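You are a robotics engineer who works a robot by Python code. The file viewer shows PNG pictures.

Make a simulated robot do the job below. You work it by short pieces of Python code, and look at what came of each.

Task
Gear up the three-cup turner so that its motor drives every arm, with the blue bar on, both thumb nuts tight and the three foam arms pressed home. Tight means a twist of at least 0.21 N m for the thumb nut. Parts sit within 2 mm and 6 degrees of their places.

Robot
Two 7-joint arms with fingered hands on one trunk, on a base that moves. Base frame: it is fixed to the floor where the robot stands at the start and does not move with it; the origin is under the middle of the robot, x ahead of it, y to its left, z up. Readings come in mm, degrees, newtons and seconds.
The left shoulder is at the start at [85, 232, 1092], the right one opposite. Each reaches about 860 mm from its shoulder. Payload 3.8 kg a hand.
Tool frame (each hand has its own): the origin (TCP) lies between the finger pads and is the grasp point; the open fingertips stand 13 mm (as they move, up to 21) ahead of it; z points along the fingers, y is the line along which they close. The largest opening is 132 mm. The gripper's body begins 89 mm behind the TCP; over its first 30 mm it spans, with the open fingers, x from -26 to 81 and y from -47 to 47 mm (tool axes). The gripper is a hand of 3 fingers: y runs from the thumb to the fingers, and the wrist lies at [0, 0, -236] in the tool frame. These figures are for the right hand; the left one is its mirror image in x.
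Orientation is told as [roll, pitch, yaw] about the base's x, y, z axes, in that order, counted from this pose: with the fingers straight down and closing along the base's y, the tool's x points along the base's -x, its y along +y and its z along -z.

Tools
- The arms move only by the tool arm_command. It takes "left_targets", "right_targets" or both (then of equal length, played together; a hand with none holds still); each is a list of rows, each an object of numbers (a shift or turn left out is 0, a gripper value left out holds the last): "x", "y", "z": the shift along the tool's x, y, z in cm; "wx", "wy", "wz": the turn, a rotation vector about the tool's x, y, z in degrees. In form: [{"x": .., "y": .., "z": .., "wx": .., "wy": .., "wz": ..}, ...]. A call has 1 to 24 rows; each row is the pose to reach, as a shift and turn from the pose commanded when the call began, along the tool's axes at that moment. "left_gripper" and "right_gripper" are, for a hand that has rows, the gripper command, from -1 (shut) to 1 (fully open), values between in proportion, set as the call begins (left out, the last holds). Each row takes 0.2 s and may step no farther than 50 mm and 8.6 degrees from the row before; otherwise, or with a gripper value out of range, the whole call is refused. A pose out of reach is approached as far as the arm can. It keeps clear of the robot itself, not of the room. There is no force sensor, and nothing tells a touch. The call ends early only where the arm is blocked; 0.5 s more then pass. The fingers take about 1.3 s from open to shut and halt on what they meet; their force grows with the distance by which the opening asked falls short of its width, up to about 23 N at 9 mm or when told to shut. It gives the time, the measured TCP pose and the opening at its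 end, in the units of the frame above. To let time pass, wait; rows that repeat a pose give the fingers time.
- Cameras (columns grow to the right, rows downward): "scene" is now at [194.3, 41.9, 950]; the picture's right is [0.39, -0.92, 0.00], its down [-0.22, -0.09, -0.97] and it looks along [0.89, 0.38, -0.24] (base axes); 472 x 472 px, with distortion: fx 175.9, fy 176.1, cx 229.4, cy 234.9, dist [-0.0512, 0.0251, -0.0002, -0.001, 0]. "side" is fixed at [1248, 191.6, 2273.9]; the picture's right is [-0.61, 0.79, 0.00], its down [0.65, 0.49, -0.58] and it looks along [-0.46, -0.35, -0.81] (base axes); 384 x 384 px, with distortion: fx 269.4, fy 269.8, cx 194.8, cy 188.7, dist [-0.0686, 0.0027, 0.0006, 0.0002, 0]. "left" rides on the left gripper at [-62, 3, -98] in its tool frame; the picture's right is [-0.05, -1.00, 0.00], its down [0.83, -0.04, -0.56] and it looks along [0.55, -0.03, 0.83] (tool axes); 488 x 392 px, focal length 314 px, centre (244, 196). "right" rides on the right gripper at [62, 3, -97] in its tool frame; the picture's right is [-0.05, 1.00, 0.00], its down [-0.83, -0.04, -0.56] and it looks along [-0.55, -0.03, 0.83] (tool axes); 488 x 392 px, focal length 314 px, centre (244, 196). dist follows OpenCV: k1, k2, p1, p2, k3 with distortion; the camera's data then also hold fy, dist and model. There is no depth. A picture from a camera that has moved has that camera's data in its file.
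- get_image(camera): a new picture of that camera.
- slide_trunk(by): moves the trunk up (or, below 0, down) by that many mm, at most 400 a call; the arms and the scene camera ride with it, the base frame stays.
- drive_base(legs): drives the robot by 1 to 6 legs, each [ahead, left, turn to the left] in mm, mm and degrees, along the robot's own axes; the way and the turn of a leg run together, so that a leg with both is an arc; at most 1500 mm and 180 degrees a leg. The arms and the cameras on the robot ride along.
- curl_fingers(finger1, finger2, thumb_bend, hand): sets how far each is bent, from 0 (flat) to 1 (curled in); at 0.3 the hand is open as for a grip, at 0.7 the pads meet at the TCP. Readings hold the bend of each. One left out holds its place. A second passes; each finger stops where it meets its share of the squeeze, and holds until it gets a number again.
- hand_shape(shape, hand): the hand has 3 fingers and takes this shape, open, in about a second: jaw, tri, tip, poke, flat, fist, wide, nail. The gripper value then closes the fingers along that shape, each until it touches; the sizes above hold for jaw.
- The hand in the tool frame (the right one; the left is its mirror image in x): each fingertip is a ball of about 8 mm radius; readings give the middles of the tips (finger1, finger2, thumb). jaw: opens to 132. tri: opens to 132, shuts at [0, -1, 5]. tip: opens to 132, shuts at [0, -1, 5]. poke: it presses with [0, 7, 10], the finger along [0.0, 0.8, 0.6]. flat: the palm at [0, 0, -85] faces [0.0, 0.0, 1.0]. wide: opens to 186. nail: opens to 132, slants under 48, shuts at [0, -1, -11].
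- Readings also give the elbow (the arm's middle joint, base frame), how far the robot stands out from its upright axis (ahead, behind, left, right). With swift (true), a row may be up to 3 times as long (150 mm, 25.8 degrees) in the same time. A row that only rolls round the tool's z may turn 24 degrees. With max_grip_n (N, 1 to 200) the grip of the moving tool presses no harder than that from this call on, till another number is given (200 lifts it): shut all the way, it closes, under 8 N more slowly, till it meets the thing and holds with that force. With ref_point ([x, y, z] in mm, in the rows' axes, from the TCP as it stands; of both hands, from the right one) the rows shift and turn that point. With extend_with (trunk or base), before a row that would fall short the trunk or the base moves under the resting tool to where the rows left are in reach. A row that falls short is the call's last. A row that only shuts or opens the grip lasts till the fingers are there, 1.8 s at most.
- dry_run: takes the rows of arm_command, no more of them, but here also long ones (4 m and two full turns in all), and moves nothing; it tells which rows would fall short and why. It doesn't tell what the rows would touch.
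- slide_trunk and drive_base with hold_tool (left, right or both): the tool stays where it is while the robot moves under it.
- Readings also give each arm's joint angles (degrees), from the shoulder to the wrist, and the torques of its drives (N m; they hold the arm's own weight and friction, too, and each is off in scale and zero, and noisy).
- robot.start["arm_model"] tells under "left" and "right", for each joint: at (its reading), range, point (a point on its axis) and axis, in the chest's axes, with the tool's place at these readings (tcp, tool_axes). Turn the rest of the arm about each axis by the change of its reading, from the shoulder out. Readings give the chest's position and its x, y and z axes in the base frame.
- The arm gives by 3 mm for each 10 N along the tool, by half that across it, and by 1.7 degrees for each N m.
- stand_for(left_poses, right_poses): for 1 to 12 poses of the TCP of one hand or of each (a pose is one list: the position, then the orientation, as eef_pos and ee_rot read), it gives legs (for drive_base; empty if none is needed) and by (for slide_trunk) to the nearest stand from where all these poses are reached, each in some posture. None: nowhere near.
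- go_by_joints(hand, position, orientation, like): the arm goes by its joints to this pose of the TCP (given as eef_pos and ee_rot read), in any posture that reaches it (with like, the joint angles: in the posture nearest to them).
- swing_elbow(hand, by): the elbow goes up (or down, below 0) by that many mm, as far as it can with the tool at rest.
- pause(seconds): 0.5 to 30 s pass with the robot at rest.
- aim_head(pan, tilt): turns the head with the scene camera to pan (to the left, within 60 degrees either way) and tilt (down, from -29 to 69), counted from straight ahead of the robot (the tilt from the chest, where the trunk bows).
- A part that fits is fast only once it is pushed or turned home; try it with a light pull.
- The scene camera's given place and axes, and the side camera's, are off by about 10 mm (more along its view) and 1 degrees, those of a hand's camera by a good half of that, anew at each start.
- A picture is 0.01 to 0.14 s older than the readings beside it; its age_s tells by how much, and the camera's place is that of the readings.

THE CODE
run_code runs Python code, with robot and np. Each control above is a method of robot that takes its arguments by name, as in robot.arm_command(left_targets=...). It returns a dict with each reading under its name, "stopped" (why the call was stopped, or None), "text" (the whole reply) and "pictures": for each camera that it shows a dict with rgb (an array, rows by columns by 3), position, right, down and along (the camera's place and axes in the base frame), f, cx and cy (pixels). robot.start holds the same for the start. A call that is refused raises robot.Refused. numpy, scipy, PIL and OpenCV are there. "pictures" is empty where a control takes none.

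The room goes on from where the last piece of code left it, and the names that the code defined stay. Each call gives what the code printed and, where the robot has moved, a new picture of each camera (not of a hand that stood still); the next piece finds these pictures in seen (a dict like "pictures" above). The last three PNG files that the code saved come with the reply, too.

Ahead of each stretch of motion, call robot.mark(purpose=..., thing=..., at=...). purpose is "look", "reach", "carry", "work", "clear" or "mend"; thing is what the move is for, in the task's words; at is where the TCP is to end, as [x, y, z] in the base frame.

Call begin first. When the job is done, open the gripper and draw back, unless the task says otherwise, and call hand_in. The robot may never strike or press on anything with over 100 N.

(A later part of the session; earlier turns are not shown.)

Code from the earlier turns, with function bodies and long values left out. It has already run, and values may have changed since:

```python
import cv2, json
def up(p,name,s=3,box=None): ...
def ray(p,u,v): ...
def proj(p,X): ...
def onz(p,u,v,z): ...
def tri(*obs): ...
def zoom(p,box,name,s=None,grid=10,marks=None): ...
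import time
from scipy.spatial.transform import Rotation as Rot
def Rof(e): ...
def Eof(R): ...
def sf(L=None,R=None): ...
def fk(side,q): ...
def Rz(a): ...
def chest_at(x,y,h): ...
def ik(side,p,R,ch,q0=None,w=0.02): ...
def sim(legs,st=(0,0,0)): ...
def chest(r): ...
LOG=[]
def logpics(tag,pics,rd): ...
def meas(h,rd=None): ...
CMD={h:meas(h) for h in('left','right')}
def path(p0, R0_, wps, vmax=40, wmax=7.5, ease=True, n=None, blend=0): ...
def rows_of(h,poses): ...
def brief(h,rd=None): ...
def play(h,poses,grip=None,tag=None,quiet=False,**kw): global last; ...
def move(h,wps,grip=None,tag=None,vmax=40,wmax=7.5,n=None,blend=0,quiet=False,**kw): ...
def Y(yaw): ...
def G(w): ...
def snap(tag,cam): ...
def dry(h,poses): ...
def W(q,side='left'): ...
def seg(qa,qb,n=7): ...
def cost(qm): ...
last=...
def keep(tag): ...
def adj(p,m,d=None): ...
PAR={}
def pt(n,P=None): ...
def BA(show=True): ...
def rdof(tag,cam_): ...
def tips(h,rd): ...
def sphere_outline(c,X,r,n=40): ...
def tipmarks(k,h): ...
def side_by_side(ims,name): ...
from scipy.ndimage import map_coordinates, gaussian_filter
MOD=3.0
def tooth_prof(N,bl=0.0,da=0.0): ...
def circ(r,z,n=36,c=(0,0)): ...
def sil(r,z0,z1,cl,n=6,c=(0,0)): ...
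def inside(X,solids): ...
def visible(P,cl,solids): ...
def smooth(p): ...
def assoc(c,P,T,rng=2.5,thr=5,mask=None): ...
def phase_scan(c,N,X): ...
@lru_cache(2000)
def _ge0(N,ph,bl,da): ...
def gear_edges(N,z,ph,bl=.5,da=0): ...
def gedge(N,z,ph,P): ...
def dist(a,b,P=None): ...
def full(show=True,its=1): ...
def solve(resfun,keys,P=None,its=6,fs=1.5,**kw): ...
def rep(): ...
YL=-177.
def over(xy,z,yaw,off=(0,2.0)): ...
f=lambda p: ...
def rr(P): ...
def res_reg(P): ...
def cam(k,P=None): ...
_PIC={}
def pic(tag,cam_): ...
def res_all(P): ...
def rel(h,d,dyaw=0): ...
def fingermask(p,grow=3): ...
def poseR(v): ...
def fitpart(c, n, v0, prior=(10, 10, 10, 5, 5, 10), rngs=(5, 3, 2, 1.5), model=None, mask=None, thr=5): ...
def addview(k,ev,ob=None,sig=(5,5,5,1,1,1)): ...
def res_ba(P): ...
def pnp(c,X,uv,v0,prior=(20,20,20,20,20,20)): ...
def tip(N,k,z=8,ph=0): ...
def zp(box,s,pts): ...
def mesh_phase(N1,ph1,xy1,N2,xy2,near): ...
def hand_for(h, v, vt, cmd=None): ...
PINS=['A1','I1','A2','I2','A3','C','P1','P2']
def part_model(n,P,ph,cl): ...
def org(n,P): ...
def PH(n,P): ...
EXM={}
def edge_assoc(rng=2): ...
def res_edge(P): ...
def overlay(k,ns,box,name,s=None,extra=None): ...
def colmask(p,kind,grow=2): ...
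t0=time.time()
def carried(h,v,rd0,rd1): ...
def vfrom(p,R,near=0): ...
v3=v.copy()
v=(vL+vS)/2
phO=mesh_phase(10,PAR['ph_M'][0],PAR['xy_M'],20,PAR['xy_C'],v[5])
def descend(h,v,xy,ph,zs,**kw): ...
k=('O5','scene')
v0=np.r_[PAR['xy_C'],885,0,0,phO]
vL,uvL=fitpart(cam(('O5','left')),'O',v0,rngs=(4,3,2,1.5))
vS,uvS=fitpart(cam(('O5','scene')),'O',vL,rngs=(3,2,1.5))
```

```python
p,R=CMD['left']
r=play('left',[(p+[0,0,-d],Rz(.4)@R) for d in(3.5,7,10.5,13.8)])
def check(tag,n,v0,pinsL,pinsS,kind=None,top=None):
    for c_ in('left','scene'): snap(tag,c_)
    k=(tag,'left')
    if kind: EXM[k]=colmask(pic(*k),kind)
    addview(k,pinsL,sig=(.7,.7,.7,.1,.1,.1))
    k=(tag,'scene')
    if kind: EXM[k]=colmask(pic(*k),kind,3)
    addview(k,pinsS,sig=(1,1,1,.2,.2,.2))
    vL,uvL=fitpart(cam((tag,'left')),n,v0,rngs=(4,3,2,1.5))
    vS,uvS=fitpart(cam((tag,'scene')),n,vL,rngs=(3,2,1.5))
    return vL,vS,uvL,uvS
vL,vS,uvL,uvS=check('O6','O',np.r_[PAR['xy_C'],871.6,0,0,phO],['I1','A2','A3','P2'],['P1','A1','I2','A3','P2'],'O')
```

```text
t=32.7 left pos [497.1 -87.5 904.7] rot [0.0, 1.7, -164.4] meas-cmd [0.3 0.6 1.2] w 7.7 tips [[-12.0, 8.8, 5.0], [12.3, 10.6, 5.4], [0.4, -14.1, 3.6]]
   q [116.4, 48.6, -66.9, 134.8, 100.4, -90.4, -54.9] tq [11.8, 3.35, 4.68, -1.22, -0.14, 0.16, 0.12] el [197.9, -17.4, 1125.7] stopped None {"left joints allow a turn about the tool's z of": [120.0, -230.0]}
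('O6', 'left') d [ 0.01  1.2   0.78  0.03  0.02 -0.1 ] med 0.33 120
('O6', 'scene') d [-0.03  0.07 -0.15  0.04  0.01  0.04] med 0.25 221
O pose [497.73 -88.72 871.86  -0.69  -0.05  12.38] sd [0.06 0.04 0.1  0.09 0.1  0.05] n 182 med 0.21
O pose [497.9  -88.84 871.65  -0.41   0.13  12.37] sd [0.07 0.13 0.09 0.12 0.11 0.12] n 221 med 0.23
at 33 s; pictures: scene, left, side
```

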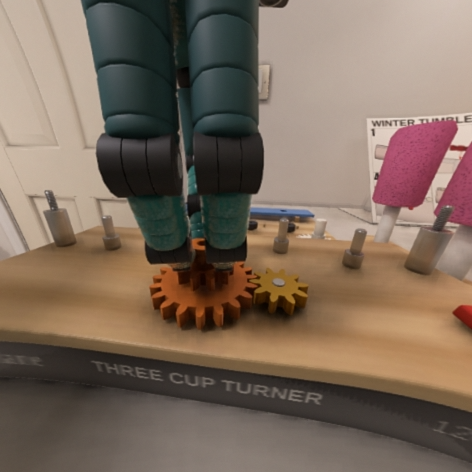

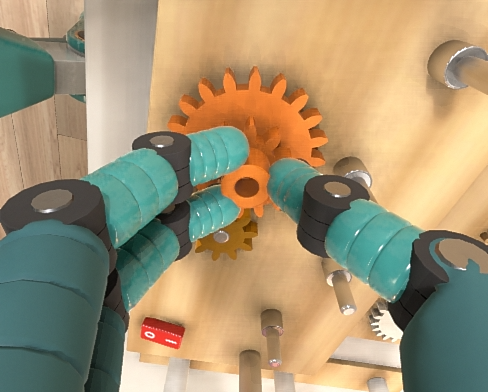

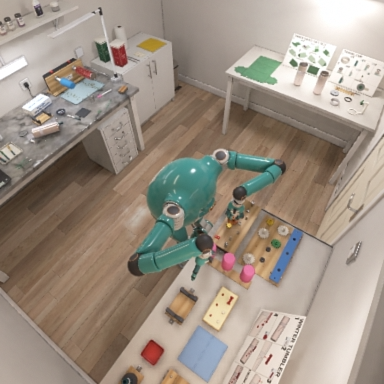

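```python
def logpics(tag,pics,rd):
    for c,p in pics.items():
        _PIC.pop((tag,c),None)
        LOG.append(dict(tag=tag,cam=c,p=p,rd={k:v for k,v in rd.items() if k not in('pictures','text')},cmd=dict(CMD)))
PLACED={'O':(vL+vS)/2}
robot.mark(purpose='clear',thing='orange double gear',at=[497,-88,960])
r=play('left',[CMD['left']],grip=G(28),quiet=True)
tg=over(PAR['xy_W2'],895,YL,(0,.3))
robot.mark(purpose='reach',thing='white gear for the middle arm',at=[float(tg[0][0]),float(tg[0][1]),848.])
p0,Rc=CMD['left']
ps=path(p0,Rc,[(np.r_[p0[:2],950],Rc),(np.r_[tg[0][:2],950],tg[1]),tg],vmax=36,blend=.9)
print(np.array([p[0] for p in ps]).round(0).tolist())
r=play('left',ps[:2],quiet=True) if False else play('left',ps,grip=G(34))
```

```text
[[497.0, -88.0, 920.0], [494.0, -78.0, 942.0], [486.0, -54.0, 950.0], [475.0, -23.0, 950.0], [465.0, 8.0, 950.0], [455.0, 39.0, 950.0], [445.0, 70.0, 949.0], [438.0, 90.0, 938.0], [436.0, 96.0, 911.0], [436.0, 96.0, 895.0]]
t=36.5 left pos [435.   96.  895.5] rot [0.1, -0.2, -176.9] meas-cmd [-1.2  0.3  0.5] w 33.5 tips [[-12.1, 25.3, 5.6], [12.1, 24.8, 4.8], [0.2, -25.9, 3.5]]
   q [109.9, 53.5, -66.8, 102.3, 94.3, -95.7, -106.5] tq [15.18, 4.31, 5.58, -0.58, -0.17, 0.15, 0.11] el [167.0, -31.6, 1101.9] stopped None {"left joints allow a turn about the tool's z of": [60.0, -280.0]}
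at 36 s; pictures: scene, left, side
```

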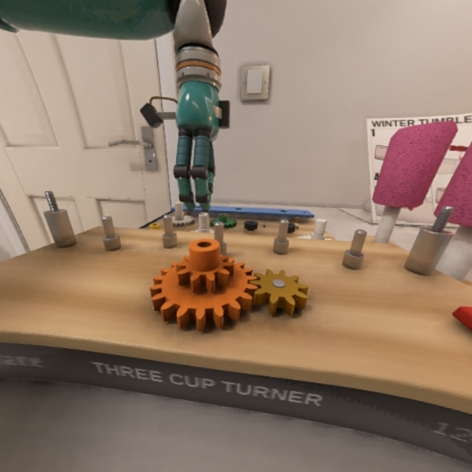

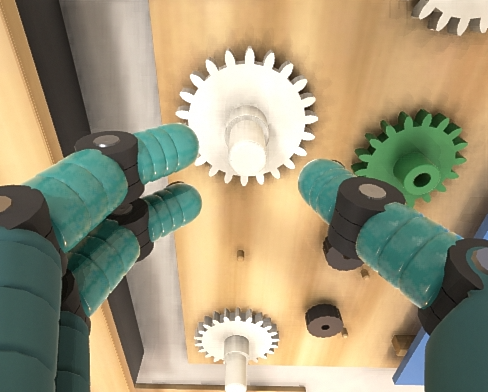

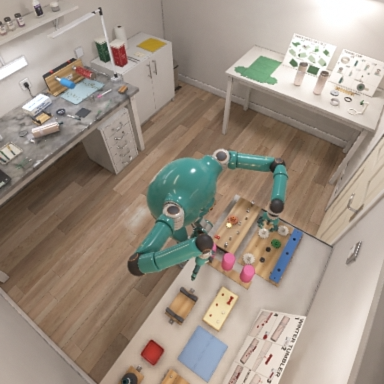

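```python
keep('W2a')
# nominal camera mount in the tool frame, averaged over the readings
def mount(h):
    ts=[];Rs=[]
    for l in LOG:
        if l['cam']==h:
            p_,R_=meas(h,l['rd']); c=l['p']; ts.append(R_.T@(c['position']-p_)); Rs.append(R_.T@np.stack([c['right'],c['down'],c['along']],1))
    return np.mean(ts,0),Rot.from_matrix(Rs).mean().as_matrix()
MT={h:mount(h) for h in('left','right')}; print(MT['left'][0],MT['right'][0])
def true_tcp(k):
    h=k[1]; c=adj(pic(*k),np.zeros(6),PAR['d_%s_%s'%k]); Rc=np.stack([c['right'],c['down'],c['along']],1); R=Rc@MT[h][1].T
    return c['position']-R@MT[h][0],R
k=('W2a','left'); addview(k,['W2','G','W3'],sig=(1,1,1,.15,.15,.15))
for t in('O1','O2','O3','O4','O5','O6','W2a'): print(t,true_tcp((t,'left'))[0].round(1),(true_tcp((t,'left'))[0]-meas('left',rdof(t,'left'))[0]).round(1))
def grasp(tag,xy,z,force=14,off=.3,h='left',vmax=16):
    pt_,Rt=true_tcp((tag,h)); d=np.r_[xy,z]-Rt@np.array([0,off,0])-pt_; print('shift',d.round(1))
    move(h,[rel(h,[d[0],d[1],d[2]*.4]),rel(h,d)],vmax=vmax,quiet=True)
    return play(h,[CMD[h]],grip=-1,max_grip_n=force)
r=grasp('W2a',PAR['xy_W2'],848.3)
```

```text
[-62.38441516   3.36872335 -97.13461047] [ 61.60588674   2.07275169 -96.90986516]
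('W2a', 'left') d [-0.64 -0.29  0.24  0.06 -0.16  0.04] med 0.34 736
O1 [532.4 103.1 899. ] [-0.7  0.3  0.5]
O2 [530.4 103.4 858.7] [-0.1  0.1  1.4]
O3 [530.5 103.5 858.7] [0.2 0.1 1.3]
O4 [498.2 -88.8 935.6] [ 0.3 -0.1 -0.5]
O5 [496.6 -87.4 917.1] [-0.6  1.  -0.5]
O6 [496.6 -87.6 904. ] [-0.5 -0.1 -0.7]
W2a [434.8  96.  895.1] [-0.2  0.  -0.4]
shift [  1.4  -0.3 -46.8]
t=39.2 left pos [436.3  95.2 847.7] rot [0.0, -0.2, -176.8] meas-cmd [-1.3 -0.3 -0.5] w 12.3 tips [[-11.9, 13.7, 4.9], [11.5, 12.5, 5.6], [-0.5, -15.1, 3.9]]
   q [105.5, 52.3, -68.8, 103.1, 89.4, -92.0, -106.1] tq [14.75, 3.79, 5.12, 0.02, 0.44, -0.15, 0.01] el [166.7, -32.6, 1076.8] stopped None {"left joints allow a turn about the tool's z of": [60.0, -280.0]}
at 39 s; pictures: scene, left, side
```

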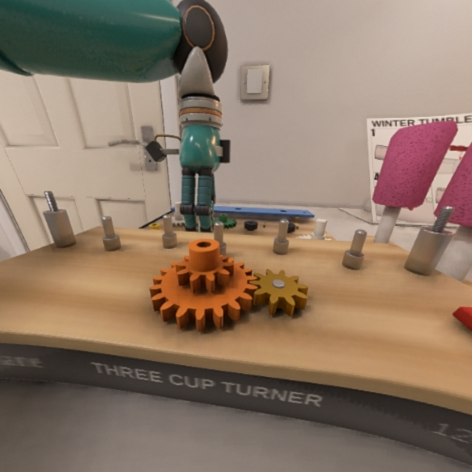

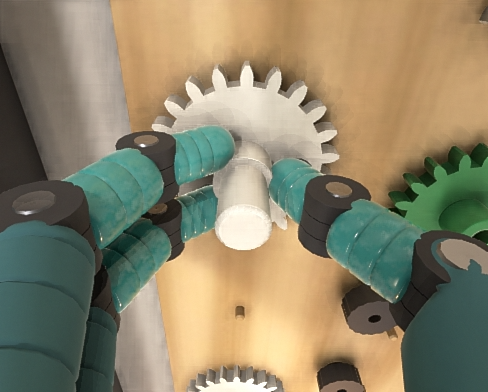

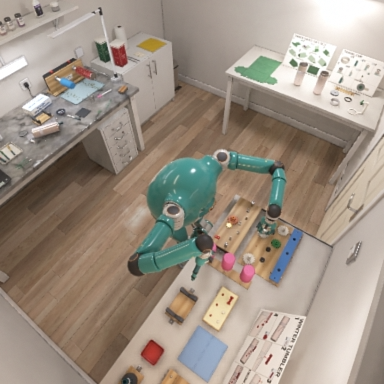

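```python
keep('W2b')
def score(c,n,v,model=None,mask=None):
    R=poseR(v); cl=R.T@(c['position']-v[:3]); Pp,T,So=model(cl) if model else part_model(n,PAR,[0,0],cl)
    return Pp,T,visible(Pp,cl,So)
def coarse(c,n,v0,dxy=3,dph=4,dz=(0,),model=None,mask=None):
    m=fingermask(c) if mask is None else mask; Pp,T,ok=score(c,n,v0,model); Pp=Pp[ok];T=T[ok]; im=smooth(c); H,Wd=m.shape
    uv=proj(c,Pp@poseR(v0).T+v0[:3]); t=proj(c,(Pp+.1*T)@poseR(v0).T+v0[:3])-uv; t/=np.linalg.norm(t,axis=1)[:,None]; nn=np.c_[-t[:,1],t[:,0]]
    ok=~m[np.clip(uv[:,1].astype(int),0,H-1),np.clip(uv[:,0].astype(int),0,Wd-1)]; Pp=Pp[ok]; nn=nn[ok]
    sm=np.stack([gaussian_filter(i,.8) for i in im]); gy,gx=np.gradient(sm,axis=(1,2)); best=(-1,None)
    for z in dz:
      for ph in np.arange(-dph,dph+.01,1.):
        X=Pp@poseR(v0+[0,0,0,0,0,ph]).T+v0[:3]
        for x in np.arange(-dxy,dxy+.01,.6):
            for y in np.arange(-dxy,dxy+.01,.6):
                q=proj(c,X+[x,y,z]).round().astype(int); a=np.clip(q[:,1],0,H-1);b=np.clip(q[:,0],0,Wd-1)
                s=np.sqrt(np.linalg.norm(gx[:,a,b]*nn[:,0]+gy[:,a,b]*nn[:,1],axis=0)).mean()
                if s>best[0]: best=(s,v0+[x,y,z,0,0,ph])
    return best[1]
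def fit2(c,n,v0,dz=(0,),dxy=3,dph=4,**kw):
    v=coarse(c,n,np.array(v0,float),dxy,dph,dz,kw.get('model'),kw.get('mask')); return fitpart(c,n,v,rngs=(3,2,1.5,1.5),**kw)
k=('W2b','left'); addview(k,['G','W3'],sig=(.5,.5,.5,.1,.1,.1))
v,uv=fit2(cam(k),'W2',np.r_[org('W2',PAR),0,0,3.6])
zoom(cam(k),(140,50,350,260),'a.png',4,grid=0,marks=uv)
k=('W2b','scene'); EXM[k]=colmask(pic(*k),'O',3); addview(k,['P1','A1','I2','A3','P2'],sig=(1,1,1,.2,.2,.2))
PLACED['O'],_=fitpart(cam(k),'O',PLACED['O'],rngs=(2,1.5,1.5))
def carry(v,xy,z,ph,thing,zc,seat,h='left'):
    tg=hand_for(h,v,np.r_[xy,z,0,0,ph]); print(tg[0].round(1),Eof(tg[1]).round(1))
    robot.mark(purpose='carry',thing=thing,at=[float(tg[0][0]),float(tg[0][1]),float(tg[0][2]-z+seat)])
    p0,Rc=CMD[h]; zt=p0[2]+zc-v[2]
    return play(h,path(p0,Rc,[(np.r_[p0[:2],zt],Rc),(np.r_[tg[0][:2],zt],tg[1]),tg],vmax=32,blend=.8))
ph=mesh_phase(10,PLACED['O'][5],PAR['xy_C'],22,PAR['xy_A2'],v[5]); print(ph)
assert abs(v[3])<4 and abs(v[4])<4 and abs(v[2]-826)<2
r=carry(v,PAR['xy_A2'],911,ph,'white gear for the middle arm',925,881.7); vprev=v
```

```text
('W2b', 'left') d [-0.84 -0.66 -0.08 -0.01 -0.09  0.1 ] med 0.33 152
W2 pose [436.61  93.63 825.92   0.04  -0.22   4.01] sd [0.04 0.03 0.08 0.07 0.1  0.05] n 151 med 0.22
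('W2b', 'scene') d [-0.08  0.07 -0.26  0.08  0.02  0.05] med 0.25 220
O pose [497.98 -88.74 871.61   0.05   0.08  12.36] sd [0.06 0.11 0.07 0.1  0.09 0.1 ] n 315 med 0.2
7.987705229411462
[495.8 -38.9 933.3] [   0.    -0.2 -173. ]
t=41.6 left pos [493.8 -38.5 932.5] rot [0.1, -0.2, -173.0] meas-cmd [-2.   0.4 -0.8] w 12.0 tips [[-11.9, 13.7, 4.9], [11.5, 12.5, 5.6], [-0.6, -13.6, 3.9]]
   q [117.7, 49.1, -64.7, 124.0, 103.6, -95.7, -73.8] tq [13.22, 3.9, 5.13, -1.73, 0.01, 0.09, -0.04] el [197.3, -19.0, 1135.5] stopped None {"left joints allow a turn about the tool's z of": [100.0, -270.0]}
at 42 s; pictures: scene, left, side, a.png
```

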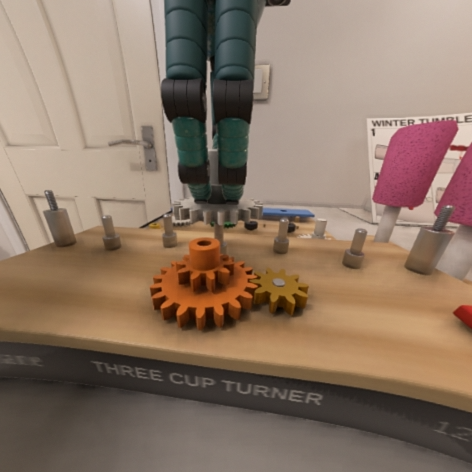

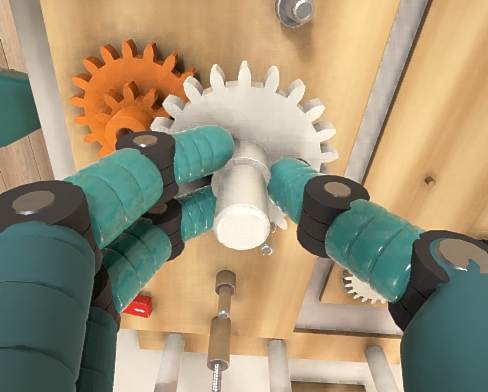

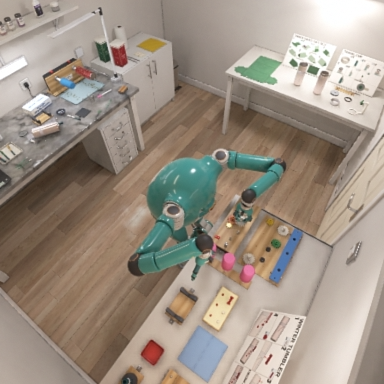

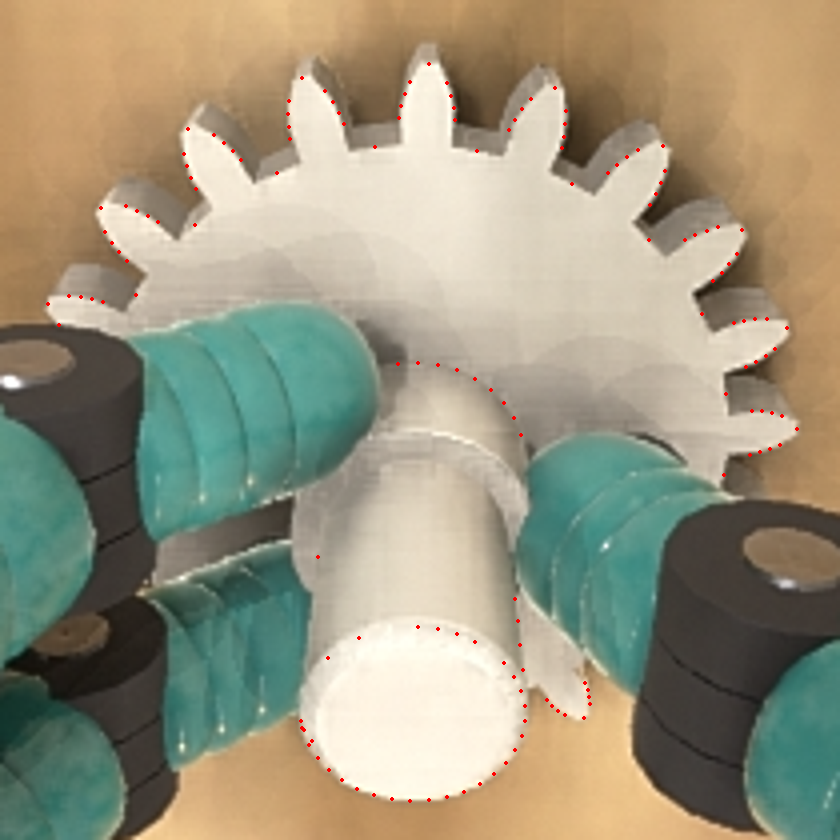

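```python
keep('W2c')
_pm2=part_model
def part_model(n,P,ph,cl): return _pm2(n.rstrip('@'),P,ph,cl)
SEAT=dict(O='C',W2='A2',Y='I1',W1='A1',G='I2',W3='A3')
def org(n,P):
    if n[-1]=='@': return np.r_[P['xy_'+SEAT[n[:-1]]],PLACED[n[:-1]][2]]
    return np.r_[P['xy_'+n],P['z_board' if n in PINS else 'z_Mb' if n=='M' else 'z_tray']]
def PH(n,P):
    if n[-1]=='@': return [PLACED[n[:-1]][5]]*2
    return P.get('ph_'+n,[0,0])
def partmask(c,n,v,grow=3):
    m=np.zeros(c['rgb'].shape[:2],np.uint8); R=poseR(v); So=part_model(n,PAR,[0,0],R.T@(c['position']-v[:3]))[2]
    for s in So:
        r_=s[1] if s[0]=='c' else MOD*s[1][0]/2+2.7
        X=np.r_[circ(r_,s[2])[0],circ(r_,s[3])[0]]@R.T+v[:3]; cv2.fillConvexPoly(m,cv2.convexHull(proj(c,X).round().astype(np.int32)),1)
    return cv2.dilate(m,np.ones((2*grow+1,2*grow+1),np.uint8))>0
def measure(tag,n,v0,refL,refS,fresh=False,dz=(0,),show=None,scene=True):
    if fresh:
        for c_ in('left','scene'): snap(tag,c_)
    k=(tag,'left'); EXM[k]=partmask(adj(pic(*k),PAR['m_left']),n,v0,5); addview(k,refL,sig=(.8,.8,.8,.1,.1,.1))
    vL,uvL=fit2(cam(k),n,v0,dz=dz,dxy=2.4,dph=3); vS=vL
    if scene:
        k=(tag,'scene'); c=adj(pic(*k),PAR['m_scene']); EXM[k]=partmask(c,n,vL,2)|fingermask(c); addview(k,refS,sig=(1,1,1,.2,.2,.2))
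        m=fingermask(c,2)
        for g in PLACED:
            if g!=n and PLACED[g][1]<vL[1]-10: m|=partmask(cam(k),g,PLACED[g],1)
        vS,uvS=fitpart(cam(k),n,vL,rngs=(2,1.5,1.5),mask=m,prior=(1,1,1,1,1,1))
    if show: overlay((tag,'left'),refL,(0,0,488,392),show,2,extra=uvL)
    return vL,vS
v0=carried('left',vprev,rdof('W2b','left'),last)
vL,vS=measure('W2c','W2',v0,['O@','I1','A3','P2'],['O@','P1','A1','I2','A3','P2'],dz=(-1.5,0,1),show='a.png'); print(PAR['xy_A2'])
```

```text
('W2c', 'left') d [-0.87  0.42 -0.17  0.02  0.14 -0.  ] med 0.42 289
W2 pose [495.   -41.11 910.41   0.11  -0.62   8.47] sd [0.04 0.04 0.09 0.08 0.1  0.06] n 151 med 0.28
('W2c', 'scene') d [-0.1   0.02 -0.12  0.05  0.03  0.05] med 0.25 541
W2 pose [494.48 -40.09 909.54  -1.11  -0.45  11.88] sd [0.16 0.35 0.07 0.13 0.14 0.58] n 116 med 0.42
[494.89059598 -40.78925405]
at 42 s; pictures: a.png
```

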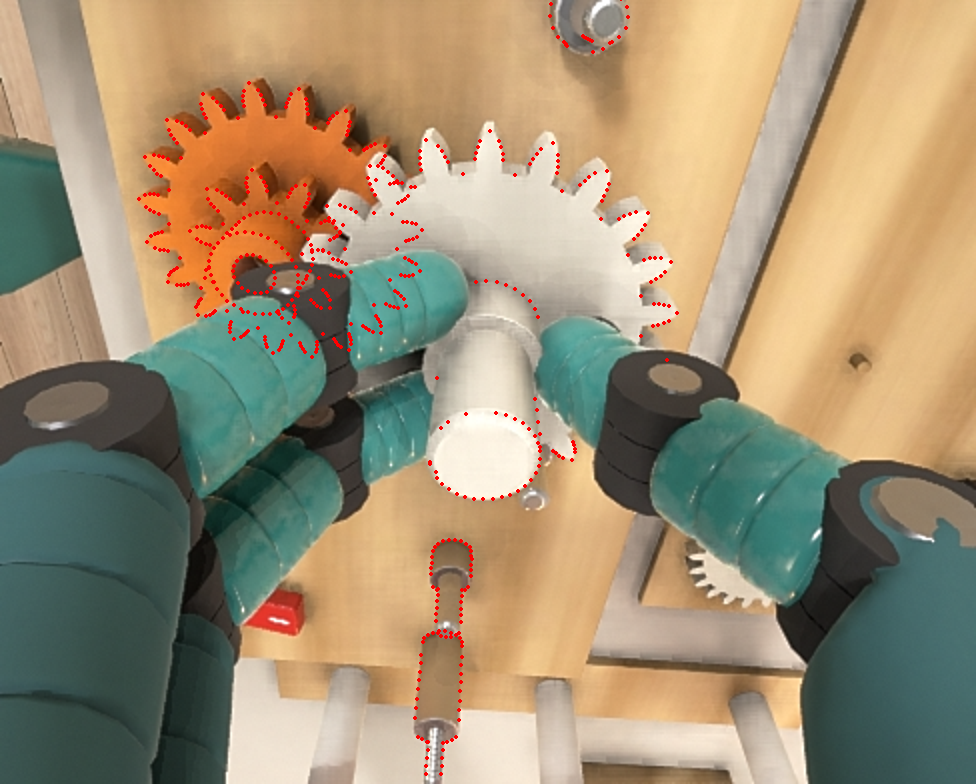

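```python
v=vL; ph=mesh_phase(10,PLACED['O'][5],PAR['xy_C'],22,PAR['xy_A2'],v[5]); print(ph)
r=descend('left',v,PAR['xy_A2'],ph,[907,904,901.5,899,896,893])
vL,_=measure('W2d','W2',np.r_[PAR['xy_A2'],893,0,0,ph],['O@','I1','A3','P2'],[],fresh=True,scene=False,dz=(-1,0,1.5))
v=vL
if abs(v[2]-893)<1.2 and np.linalg.norm(v[:2]-PAR['xy_A2'])<.8:
    r=descend('left',v,(v[:2]+PAR['xy_A2'])/2,ph,[890,887,884,881.0])
    vL,_=measure('W2e','W2',np.r_[PAR['xy_A2'],881.7,0,0,ph],['O@','I1','A3','P2'],[],fresh=True,scene=False,dz=(-1,0,1.5))
```

```text
7.987705229411464
t=43.1 left pos [496.  -37.1 915.5] rot [0.1, -0.6, -173.5] meas-cmd [ 0.   1.4 -0.3] w 11.9 tips [[-11.9, 13.7, 4.9], [11.5, 12.5, 5.6], [-0.6, -13.6, 3.9]]
   q [116.1, 48.3, -66.1, 124.3, 101.2, -95.1, -74.1] tq [13.53, 3.51, 5.25, -1.98, -0.2, 0.12, 0.12] el [201.1, -18.5, 1124.5] stopped None {"left joints allow a turn about the tool's z of": [100.0, -250.0]}
('W2d', 'left') d [-0.17  0.89 -0.97 -0.1   0.14  0.08] med 0.4 263
W2 pose [495.2  -40.53 893.78  -0.32  -0.6    8.19] sd [0.04 0.04 0.1  0.07 0.12 0.05] n 147 med 0.28
t=44.1 left pos [496.  -37.6 904.8] rot [-0.5, -1.2, -173.4] meas-cmd [-0.1  1.2  1.8] w 12.0 tips [[-12.1, 14.1, 5.0], [11.5, 12.5, 5.6], [-0.6, -13.6, 3.9]]
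   q [115.2, 47.6, -67.3, 124.8, 99.2, -94.7, -73.4] tq [11.69, 2.98, 4.04, -1.06, -0.37, 0.37, 0.11] el [205.4, -16.0, 1116.5] stopped None {"left joints allow a turn about the tool's z of": [100.0, -250.0]}
('W2e', 'left') d [-0.55  0.42  0.06 -0.08  0.12  0.07] med 0.46 240
W2 pose [495.13 -40.54 882.62   0.07  -0.69   8.91] sd [0.04 0.04 0.1  0.07 0.1  0.05] n 148 med 0.32
at 44 s; pictures: scene, left, side
```

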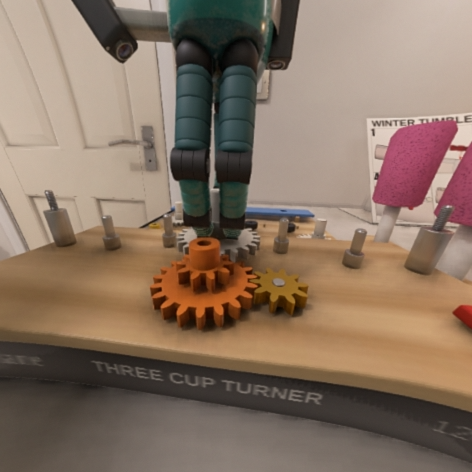

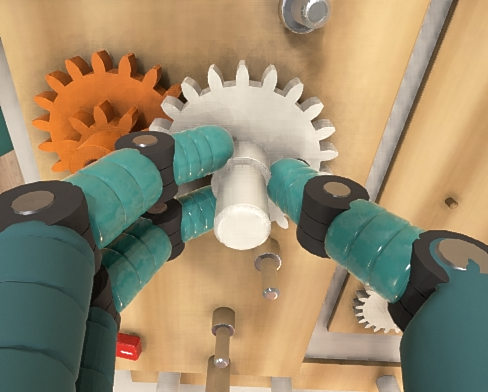

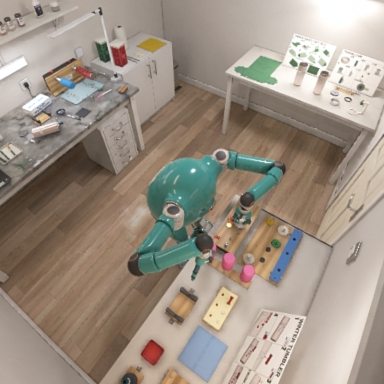

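```python
PLACED['W2']=np.r_[PAR['xy_A2'],881.9,0,0,vL[5]]
def release_and_reach(thing,xy,zh,zc,nextthing,zg,w0=27,w1=32,yaw=None):
    p0,Rc=CMD['left']
    robot.mark(purpose='clear',thing=thing,at=[float(p0[0]),float(p0[1]),float(zc)])
    play('left',[CMD['left']],grip=G(w0),quiet=True)
    tg=over(xy,zh,YL if yaw is None else yaw,(0,.3))
    robot.mark(purpose='reach',thing=nextthing,at=[float(tg[0][0]),float(tg[0][1]),float(zg)])
    ps=path(p0,Rc,[(np.r_[p0[:2],zc],Rc),(np.r_[tg[0][:2],zc],tg[1]),tg],vmax=36,blend=.7)
    print(np.array([p[0] for p in ps]).round(0).tolist())
    return play('left',ps,grip=G(w1))
r=release_and_reach('white gear for the middle arm',PAR['xy_Y'],890,962,'yellow idler gear',848)
```

```text
[[496.0, -39.0, 919.0], [494.0, -37.0, 949.0], [478.0, -24.0, 962.0], [454.0, -2.0, 962.0], [429.0, 19.0, 962.0], [404.0, 41.0, 962.0], [379.0, 62.0, 962.0], [356.0, 82.0, 959.0], [347.0, 90.0, 939.0], [346.0, 90.0, 906.0], [346.0, 90.0, 890.0]]
t=48.2 left pos [346.3  91.1 890.5] rot [-0.1, -0.2, -177.2] meas-cmd [-0.2  1.1  0.5] w 32.9 tips [[-11.9, 23.6, 4.4], [11.5, 23.6, 5.0], [-0.8, -24.8, 3.9]]
   q [104.6, 67.5, -63.6, 108.2, 95.1, -95.1, -115.4] tq [13.85, 5.42, 6.12, -1.07, -0.14, 0.16, 0.05] el [99.4, -76.0, 1099.0] stopped None {"left joints allow a turn about the tool's z of": [50.0, -290.0]}
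at 48 s; pictures: scene, left, side
```

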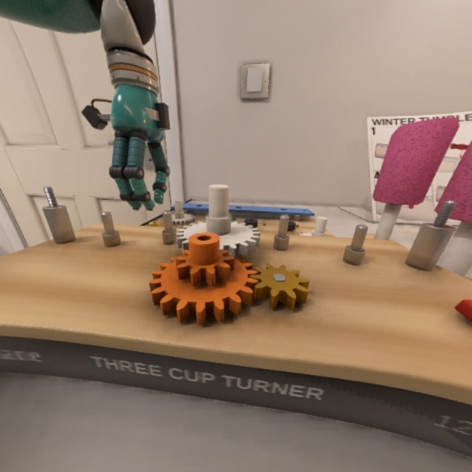

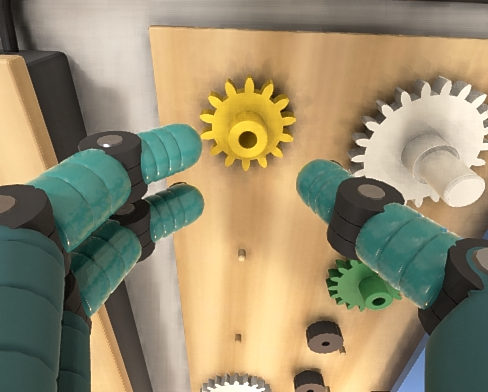

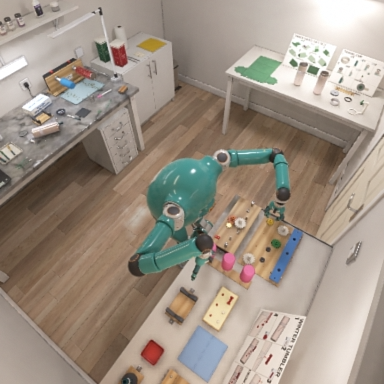

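```python
keep('Ya'); k=('Ya','left'); addview(k,['Y','W1','G'],sig=(1.5,1.5,1.5,.15,.15,.15))
r=grasp('Ya',PAR['xy_Y'],848.0,off=.8)
snap('Yb','left'); k=('Yb','left'); addview(k,['W1','G'],sig=(.6,.6,.6,.1,.1,.1))
v,uv=fit2(cam(k),'Y',np.r_[org('Y',PAR),0,0,3.6])
zoom(cam(k),(170,80,330,240),'a.png',4,grid=0,marks=uv)
k=('Ya','scene'); addview(k,['O@','P1','A1','I2','A3','P2'],sig=(1,1,1,.2,.2,.2))
vW,uv=fitpart(cam(k),'W2',PLACED['W2'],rngs=(1.5,1.5),mask=partmask(cam(k),'O',PLACED['O'],1),prior=(.1,.1,2,.2,.2,3))
zoom(cam(k),(170,175,270,275),'b.png',7,grid=0,marks=uv)
```

```text
('Ya', 'left') d [-0.09 -0.53 -0.27 -0.02 -0.05  0.07] med 0.36 592
shift [  0.7   0.7 -41.8]
t=50.8 left pos [346.7  91.4 847.8] rot [-0.1, -0.2, -177.1] meas-cmd [-0.5  0.7 -0.4] w 17.3 tips [[-12.4, 12.9, 4.2], [11.7, 14.9, 3.9], [0.2, -12.4, 2.2]]
   q [100.9, 66.4, -66.3, 108.5, 90.9, -90.7, -115.3] tq [13.46, 4.43, 5.45, -0.97, 0.04, 0.08, 0.04] el [100.8, -74.8, 1081.9] stopped None {"left joints allow a turn about the tool's z of": [50.0, -280.0]}
('Yb', 'left') d [ 0.03 -0.25  0.64  0.09 -0.05  0.02] med 0.33 198
Y pose [347.13  88.28 828.39   0.21  -1.87   7.61] sd [0.12 0.06 0.19 0.2  0.2  0.11] n 99 med 0.33
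('Ya', 'scene') d [-0.02  0.09  0.08 -0.03  0.04  0.04] med 0.26 537
W2 pose [494.88 -40.81 881.66   0.31   0.14   7.36] sd [0.05 0.09 0.04 0.1  0.09 0.17] n 210 med 0.26
at 51 s; pictures: scene, left, side, a.png, b.png
```

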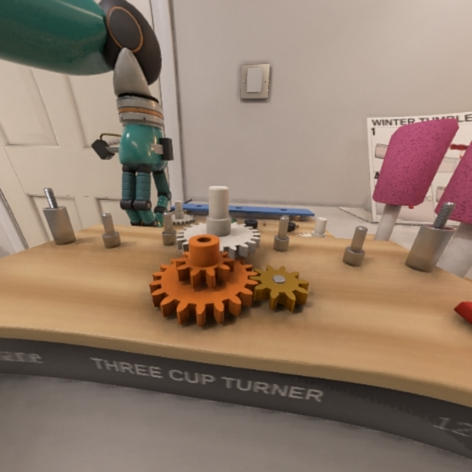

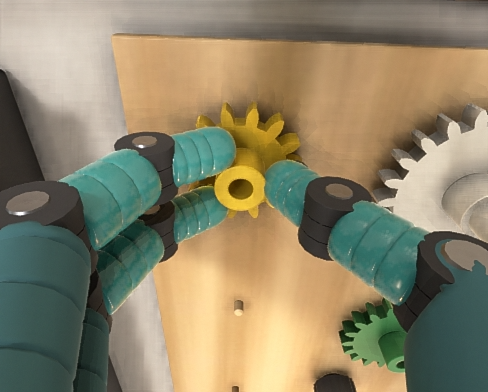

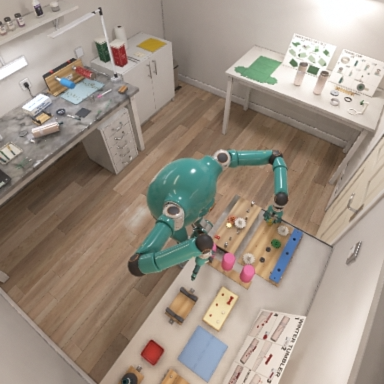

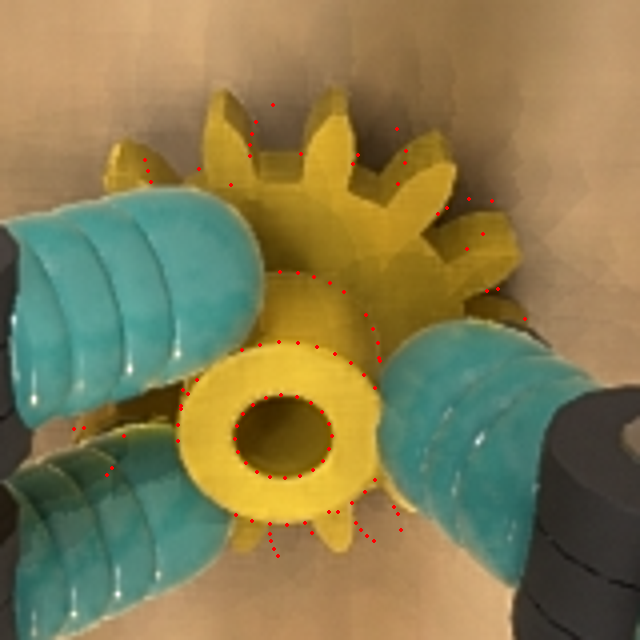

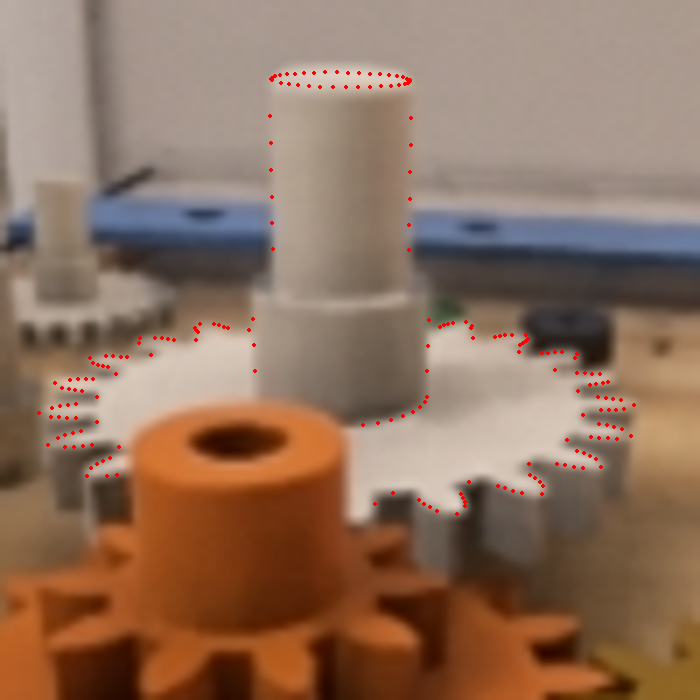

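```python
PLACED['W2'][2]=881.7; PLACED['W2'][5]=7.4
c=cam(('Yb','left'))
uv=zp((170,80),4,[(337,115),(222,122),(118,160),(448,163),(516,255),(283,436),(240,550),(340,550)])
X=[tip(14,7+j) for j in(0,1,2,-1,-2)]+[[0,0,22]]+[tip(14,0),tip(14,1)]
for sel in (X,X[:6]+[tip(14,-1),tip(14,0)]):
    v=pnp(c,sel,uv,np.r_[org('Y',PAR),0,0,3.7])
    v,uv2=fitpart(c,'Y',v,rngs=(3,2,1.5))
    zoom(c,(170,80,330,240),'a.png' if sel is X else 'b.png',4,grid=0,marks=uv2)
```

```text
pnp [348.86  88.73 824.06   1.18  -1.39  -6.27] 2.5
Y pose [347.55  88.45 826.63   0.57  -0.3   -5.85] sd [0.1  0.05 0.16 0.17 0.17 0.08] n 122 med 0.34
pnp [346.83  95.7  826.67  21.63   4.78   5.81] 9.6
Y pose [346.61  95.62 827.26  20.68   4.94   6.65] sd [0.14 0.06 0.2  0.23 0.23 0.11] n 87 med 0.53
at 51 s; pictures: a.png, b.png
```

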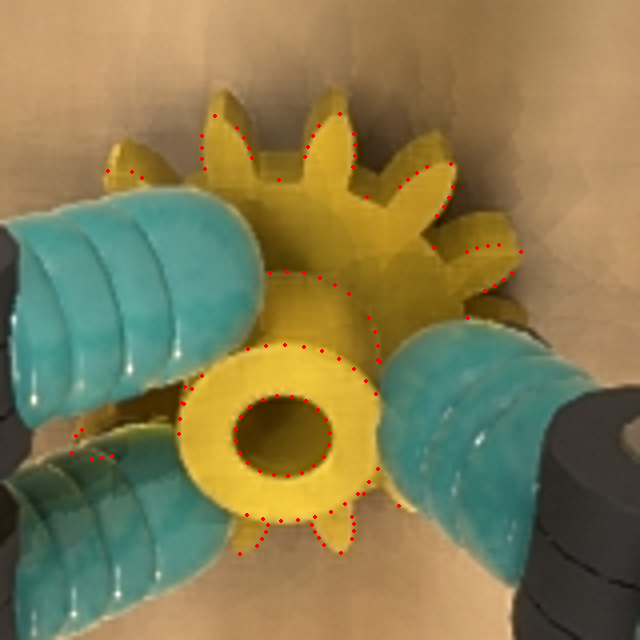

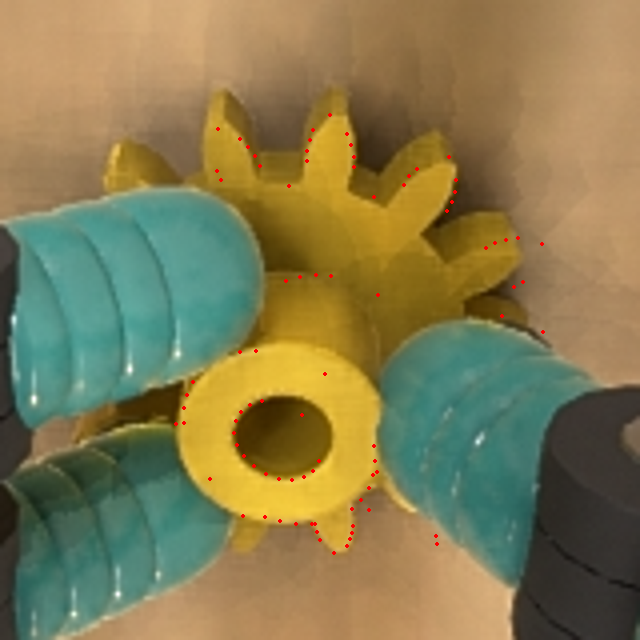

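```python
v=np.array([347.55,88.45,826.63,0.57,-0.3,-5.85]); vprev=v
ph=mesh_phase(22,PLACED['W2'][5],PAR['xy_A2'],14,PAR['xy_I1'],v[5]); print(ph)
r=carry(v,PAR['xy_I1'],910,ph,'yellow idler gear',928,881.7)
v0=carried('left',vprev,rdof('Yb','left'),last); print(v0.round(1))
vL,vS=measure('Yc','Y',v0,['W2@','A1','O@','A3','P2'],['O@','P1','A1','I2','A3','P2'],fresh=True,dz=(-1.5,0,1),show='a.png'); print(PAR['xy_I1'])
```

```text
-4.005764726131085
[441.8 -27.1 931.5] [   0.6   -0.3 -175.2]
t=53.3 left pos [441.7 -28.  931.5] rot [0.8, -0.3, -175.1] meas-cmd [-0.1 -0.9 -0. ] w 13.4 tips [[-12.3, 11.6, 4.0], [11.5, 13.3, 3.9], [-0.3, -11.5, 1.7]]
   q [113.5, 58.9, -62.0, 126.7, 104.4, -96.8, -83.4] tq [12.53, 3.27, 5.0, -2.17, -0.09, 0.16, -0.03] el [147.3, -47.4, 1125.1] stopped None {"left joints allow a turn about the tool's z of": [90.0, -260.0]}
[442.6 -31.3 910.4  -0.3  -0.3  -3.8]
('Yc', 'left') d [-0.17  1.   -0.19  0.18  0.07  0.05] med 0.39 203
Y pose [441.91 -29.75 909.13   2.06   1.26  -3.63] sd [0.12 0.05 0.19 0.2  0.21 0.09] n 101 med 0.44
('Yc', 'scene') d [-0.13  0.14 -0.09  0.05  0.05  0.02] med 0.27 540
Y pose [442.03 -29.1  908.57   1.5    0.8   -4.36] sd [0.4  0.64 0.12 0.2  0.2  0.44] n 130 med 0.42
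[442.09394449 -29.53271209]
at 53 s; pictures: scene, left, side, a.png
```

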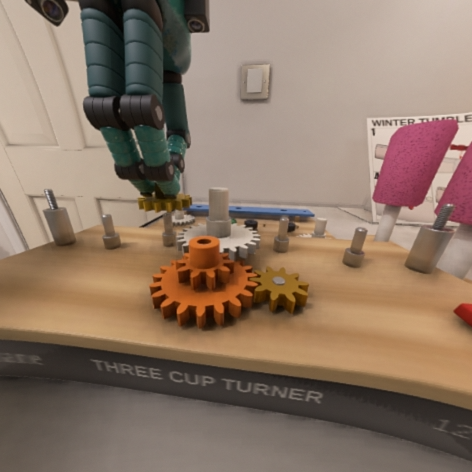

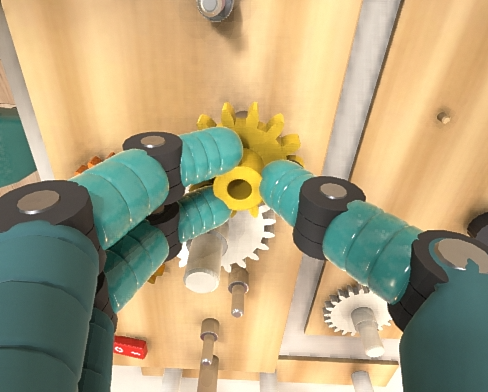

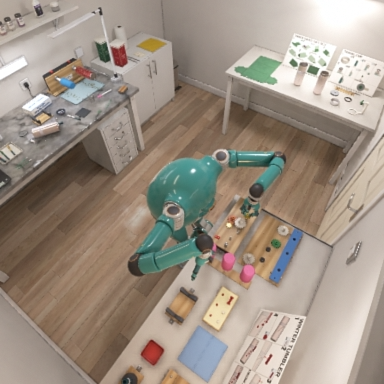

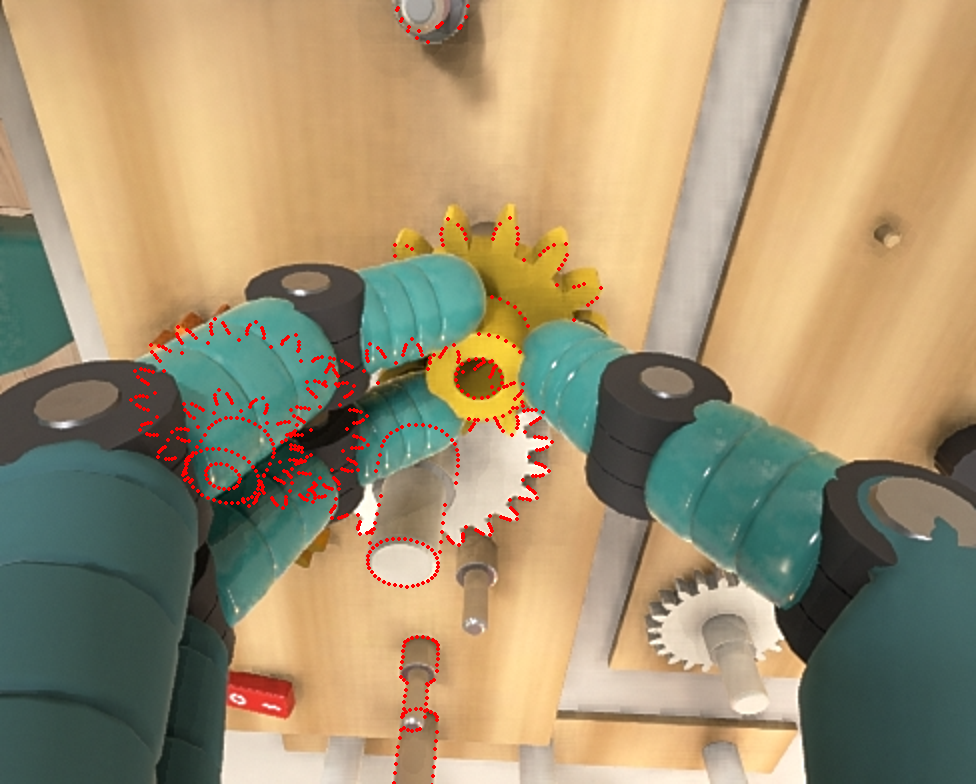

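```python
def insert(tag,n,v,pin,ph,refs,zmid=893,zseat=881.7,zpin=901.2):
    xy=PAR['xy_'+pin]
    descend('left',v,xy,ph,[(v[2]+zpin+2)/2,zpin+2,zpin-.5,zpin-3,(zpin-3+zmid)/2,zmid])
    v,_=measure(tag+'d',n,np.r_[xy,zmid,0,0,ph],refs,[],fresh=True,scene=False,dz=(-1,0,1.5))
    if abs(v[2]-zmid)<1.5 and np.linalg.norm(v[:2]-xy)<.9 and abs(v[5]-ph)<2:
        vv=v.copy(); vv[3:5]*=.5
        descend('left',vv,(v[:2]+xy)/2,ph,list(np.linspace(zmid,zseat-.5,5)[1:]))
        v,_=measure(tag+'e',n,np.r_[xy,zseat,0,0,ph],refs,[],fresh=True,scene=False,dz=(-1,0,1.5))
    else: print('NOT CONTINUED')
    return v
v=(2*vL+vS)/3
vL=insert('Y','Y',v,'I1',ph,['W2@','A1','I2','A3'])
```

```text
t=55.0 left pos [441.5 -26.1 915.4] rot [2.5, 0.6, -175.1] meas-cmd [ 0.   0.2 -0.1] w 13.4 tips [[-12.3, 11.6, 4.0], [11.5, 13.3, 3.9], [-0.3, -11.5, 1.7]]
   q [110.9, 58.8, -62.6, 126.1, 103.3, -95.5, -84.8] tq [12.79, 4.27, 5.44, -0.96, -0.1, 0.31, 0.1] el [145.3, -44.7, 1114.6] stopped None {"left joints allow a turn about the tool's z of": [90.0, -260.0]}
('Yd', 'left') d [-0.16  0.62  0.37 -0.06  0.05  0.07] med 0.42 248
Y pose [442.23 -29.44 893.08  -0.62   1.91  -3.8 ] sd [0.12 0.05 0.17 0.2  0.21 0.09] n 103 med 0.39
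t=56.1 left pos [440.7 -25.8 902.4] rot [2.3, 1.5, -175.7] meas-cmd [-0.3  0.7 -1.2] w 13.4 tips [[-11.3, 10.0, 3.9], [11.5, 13.3, 3.9], [-0.3, -11.5, 1.7]]
   q [109.1, 59.5, -62.8, 127.1, 101.5, -94.0, -85.7] tq [12.86, 3.67, 4.87, -1.43, 0.01, -0.01, 0.02] el [138.1, -48.6, 1107.7] stopped None {"left joints allow a turn about the tool's z of": [80.0, -260.0]}
('Ye', 'left') d [ 0.17  0.69 -0.67 -0.12 -0.01  0.06] med 0.39 275
Y pose [441.68 -29.45 882.49  -0.05  -0.72  -4.04] sd [0.12 0.05 0.17 0.2  0.22 0.09] n 102 med 0.38
at 56 s; pictures: scene, left, side
```

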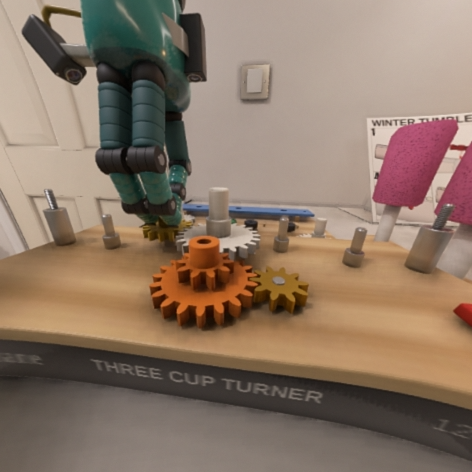

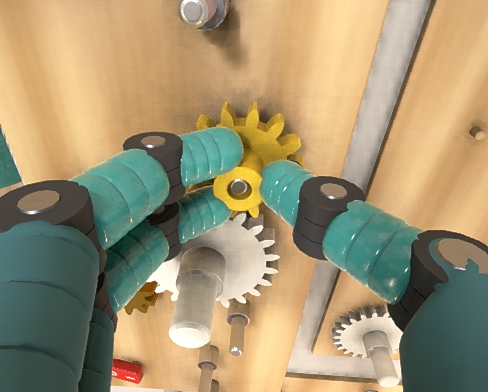

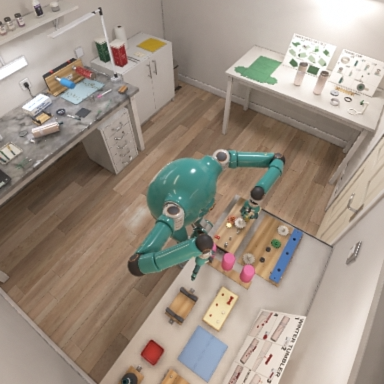

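```python
PLACED['Y']=np.r_[PAR['xy_I1'],881.7,0,0,vL[5]]
r=release_and_reach('yellow idler gear',PAR['xy_W1'],895,955,'white gear for the near arm',848,w1=34)
snap('W1a','left'); snap('W1a','scene'); k=('W1a','left'); addview(k,['W1','G','W3'],sig=(1.5,1.5,1.5,.15,.15,.15))
r=grasp('W1a',PAR['xy_W1'],848.3,off=1.0)
snap('W1b','left'); k=('W1b','left'); addview(k,['G','W3'],sig=(.6,.6,.6,.1,.1,.1))
v,uv=fit2(cam(k),'W1',np.r_[org('W1',PAR),0,0,3.6],dph=7)
a=zoom(cam(k),(140,50,350,260),'a.png',3,grid=0,marks=uv)
k=('W1a','scene'); addview(k,['O@','P1','A1','I2','A3','P2'],sig=(1,1,1,.2,.2,.2))
vY,uv=fitpart(cam(k),'Y',PLACED['Y'],rngs=(1.5,1.5),mask=partmask(cam(k),'W2',PLACED['W2'],1),prior=(.1,.1,2,.2,.2,3))
side_by_side([a,zoom(cam(k),(135,200,215,270),'a.png',9,grid=0,marks=uv)],'a.png')
```

```text
[[441.0, -26.0, 920.0], [438.0, -20.0, 948.0], [428.0, 4.0, 955.0], [414.0, 35.0, 955.0], [401.0, 65.0, 955.0], [387.0, 96.0, 955.0], [374.0, 127.0, 955.0], [361.0, 158.0, 955.0], [352.0, 178.0, 942.0], [351.0, 180.0, 912.0], [351.0, 180.0, 895.0]]
t=60.1 left pos [350.6 181.2 894.2] rot [0.2, -0.1, -176.9] meas-cmd [-0.1  0.8 -0.8] w 34.8 tips [[-12.8, 25.0, 5.1], [11.9, 25.1, 5.1], [-0.2, -25.7, 4.2]]
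   q [108.6, 56.4, -66.3, 82.9, 91.9, -96.5, -129.1] tq [16.34, 5.47, 6.11, -0.79, -0.19, 0.18, 0.13] el [151.6, -37.7, 1096.6] stopped None {"left joints allow a turn about the tool's z of": [40.0, -300.0]}
('W1a', 'left') d [ 0.19 -0.11  0.13 -0.16 -0.01  0.01] med 0.35 668
shift [  0.8  -0.6 -46.8]
t=62.8 left pos [351.9 180.4 848.4] rot [0.2, 0.0, -176.9] meas-cmd [0.4 0.6 0.2] w 12.8 tips [[-11.9, 14.4, 5.4], [12.3, 13.1, 5.8], [0.2, -16.9, 3.8]]
   q [104.2, 55.6, -67.2, 84.0, 88.9, -92.4, -128.6] tq [15.94, 5.17, 5.6, -1.0, -0.23, 0.09, 0.04] el [150.4, -36.1, 1073.4] stopped None {"left joints allow a turn about the tool's z of": [40.0, -300.0]}
('W1b', 'left') d [ 0.47  0.03  0.61 -0.01 -0.08  0.07] med 0.34 248
W1 pose [351.44 178.99 825.53   0.02  -0.76   4.22] sd [0.04 0.03 0.09 0.07 0.1  0.05] n 156 med 0.26
('W1a', 'scene') d [-0.13  0.1  -0.07  0.02  0.07  0.03] med 0.27 536
Y pose [442.07 -29.53 881.69   0.3    0.18  -4.22] sd [0.07 0.09 0.05 0.17 0.16 0.31] n 167 med 0.25
at 63 s; pictures: scene, left, side, a.png
```

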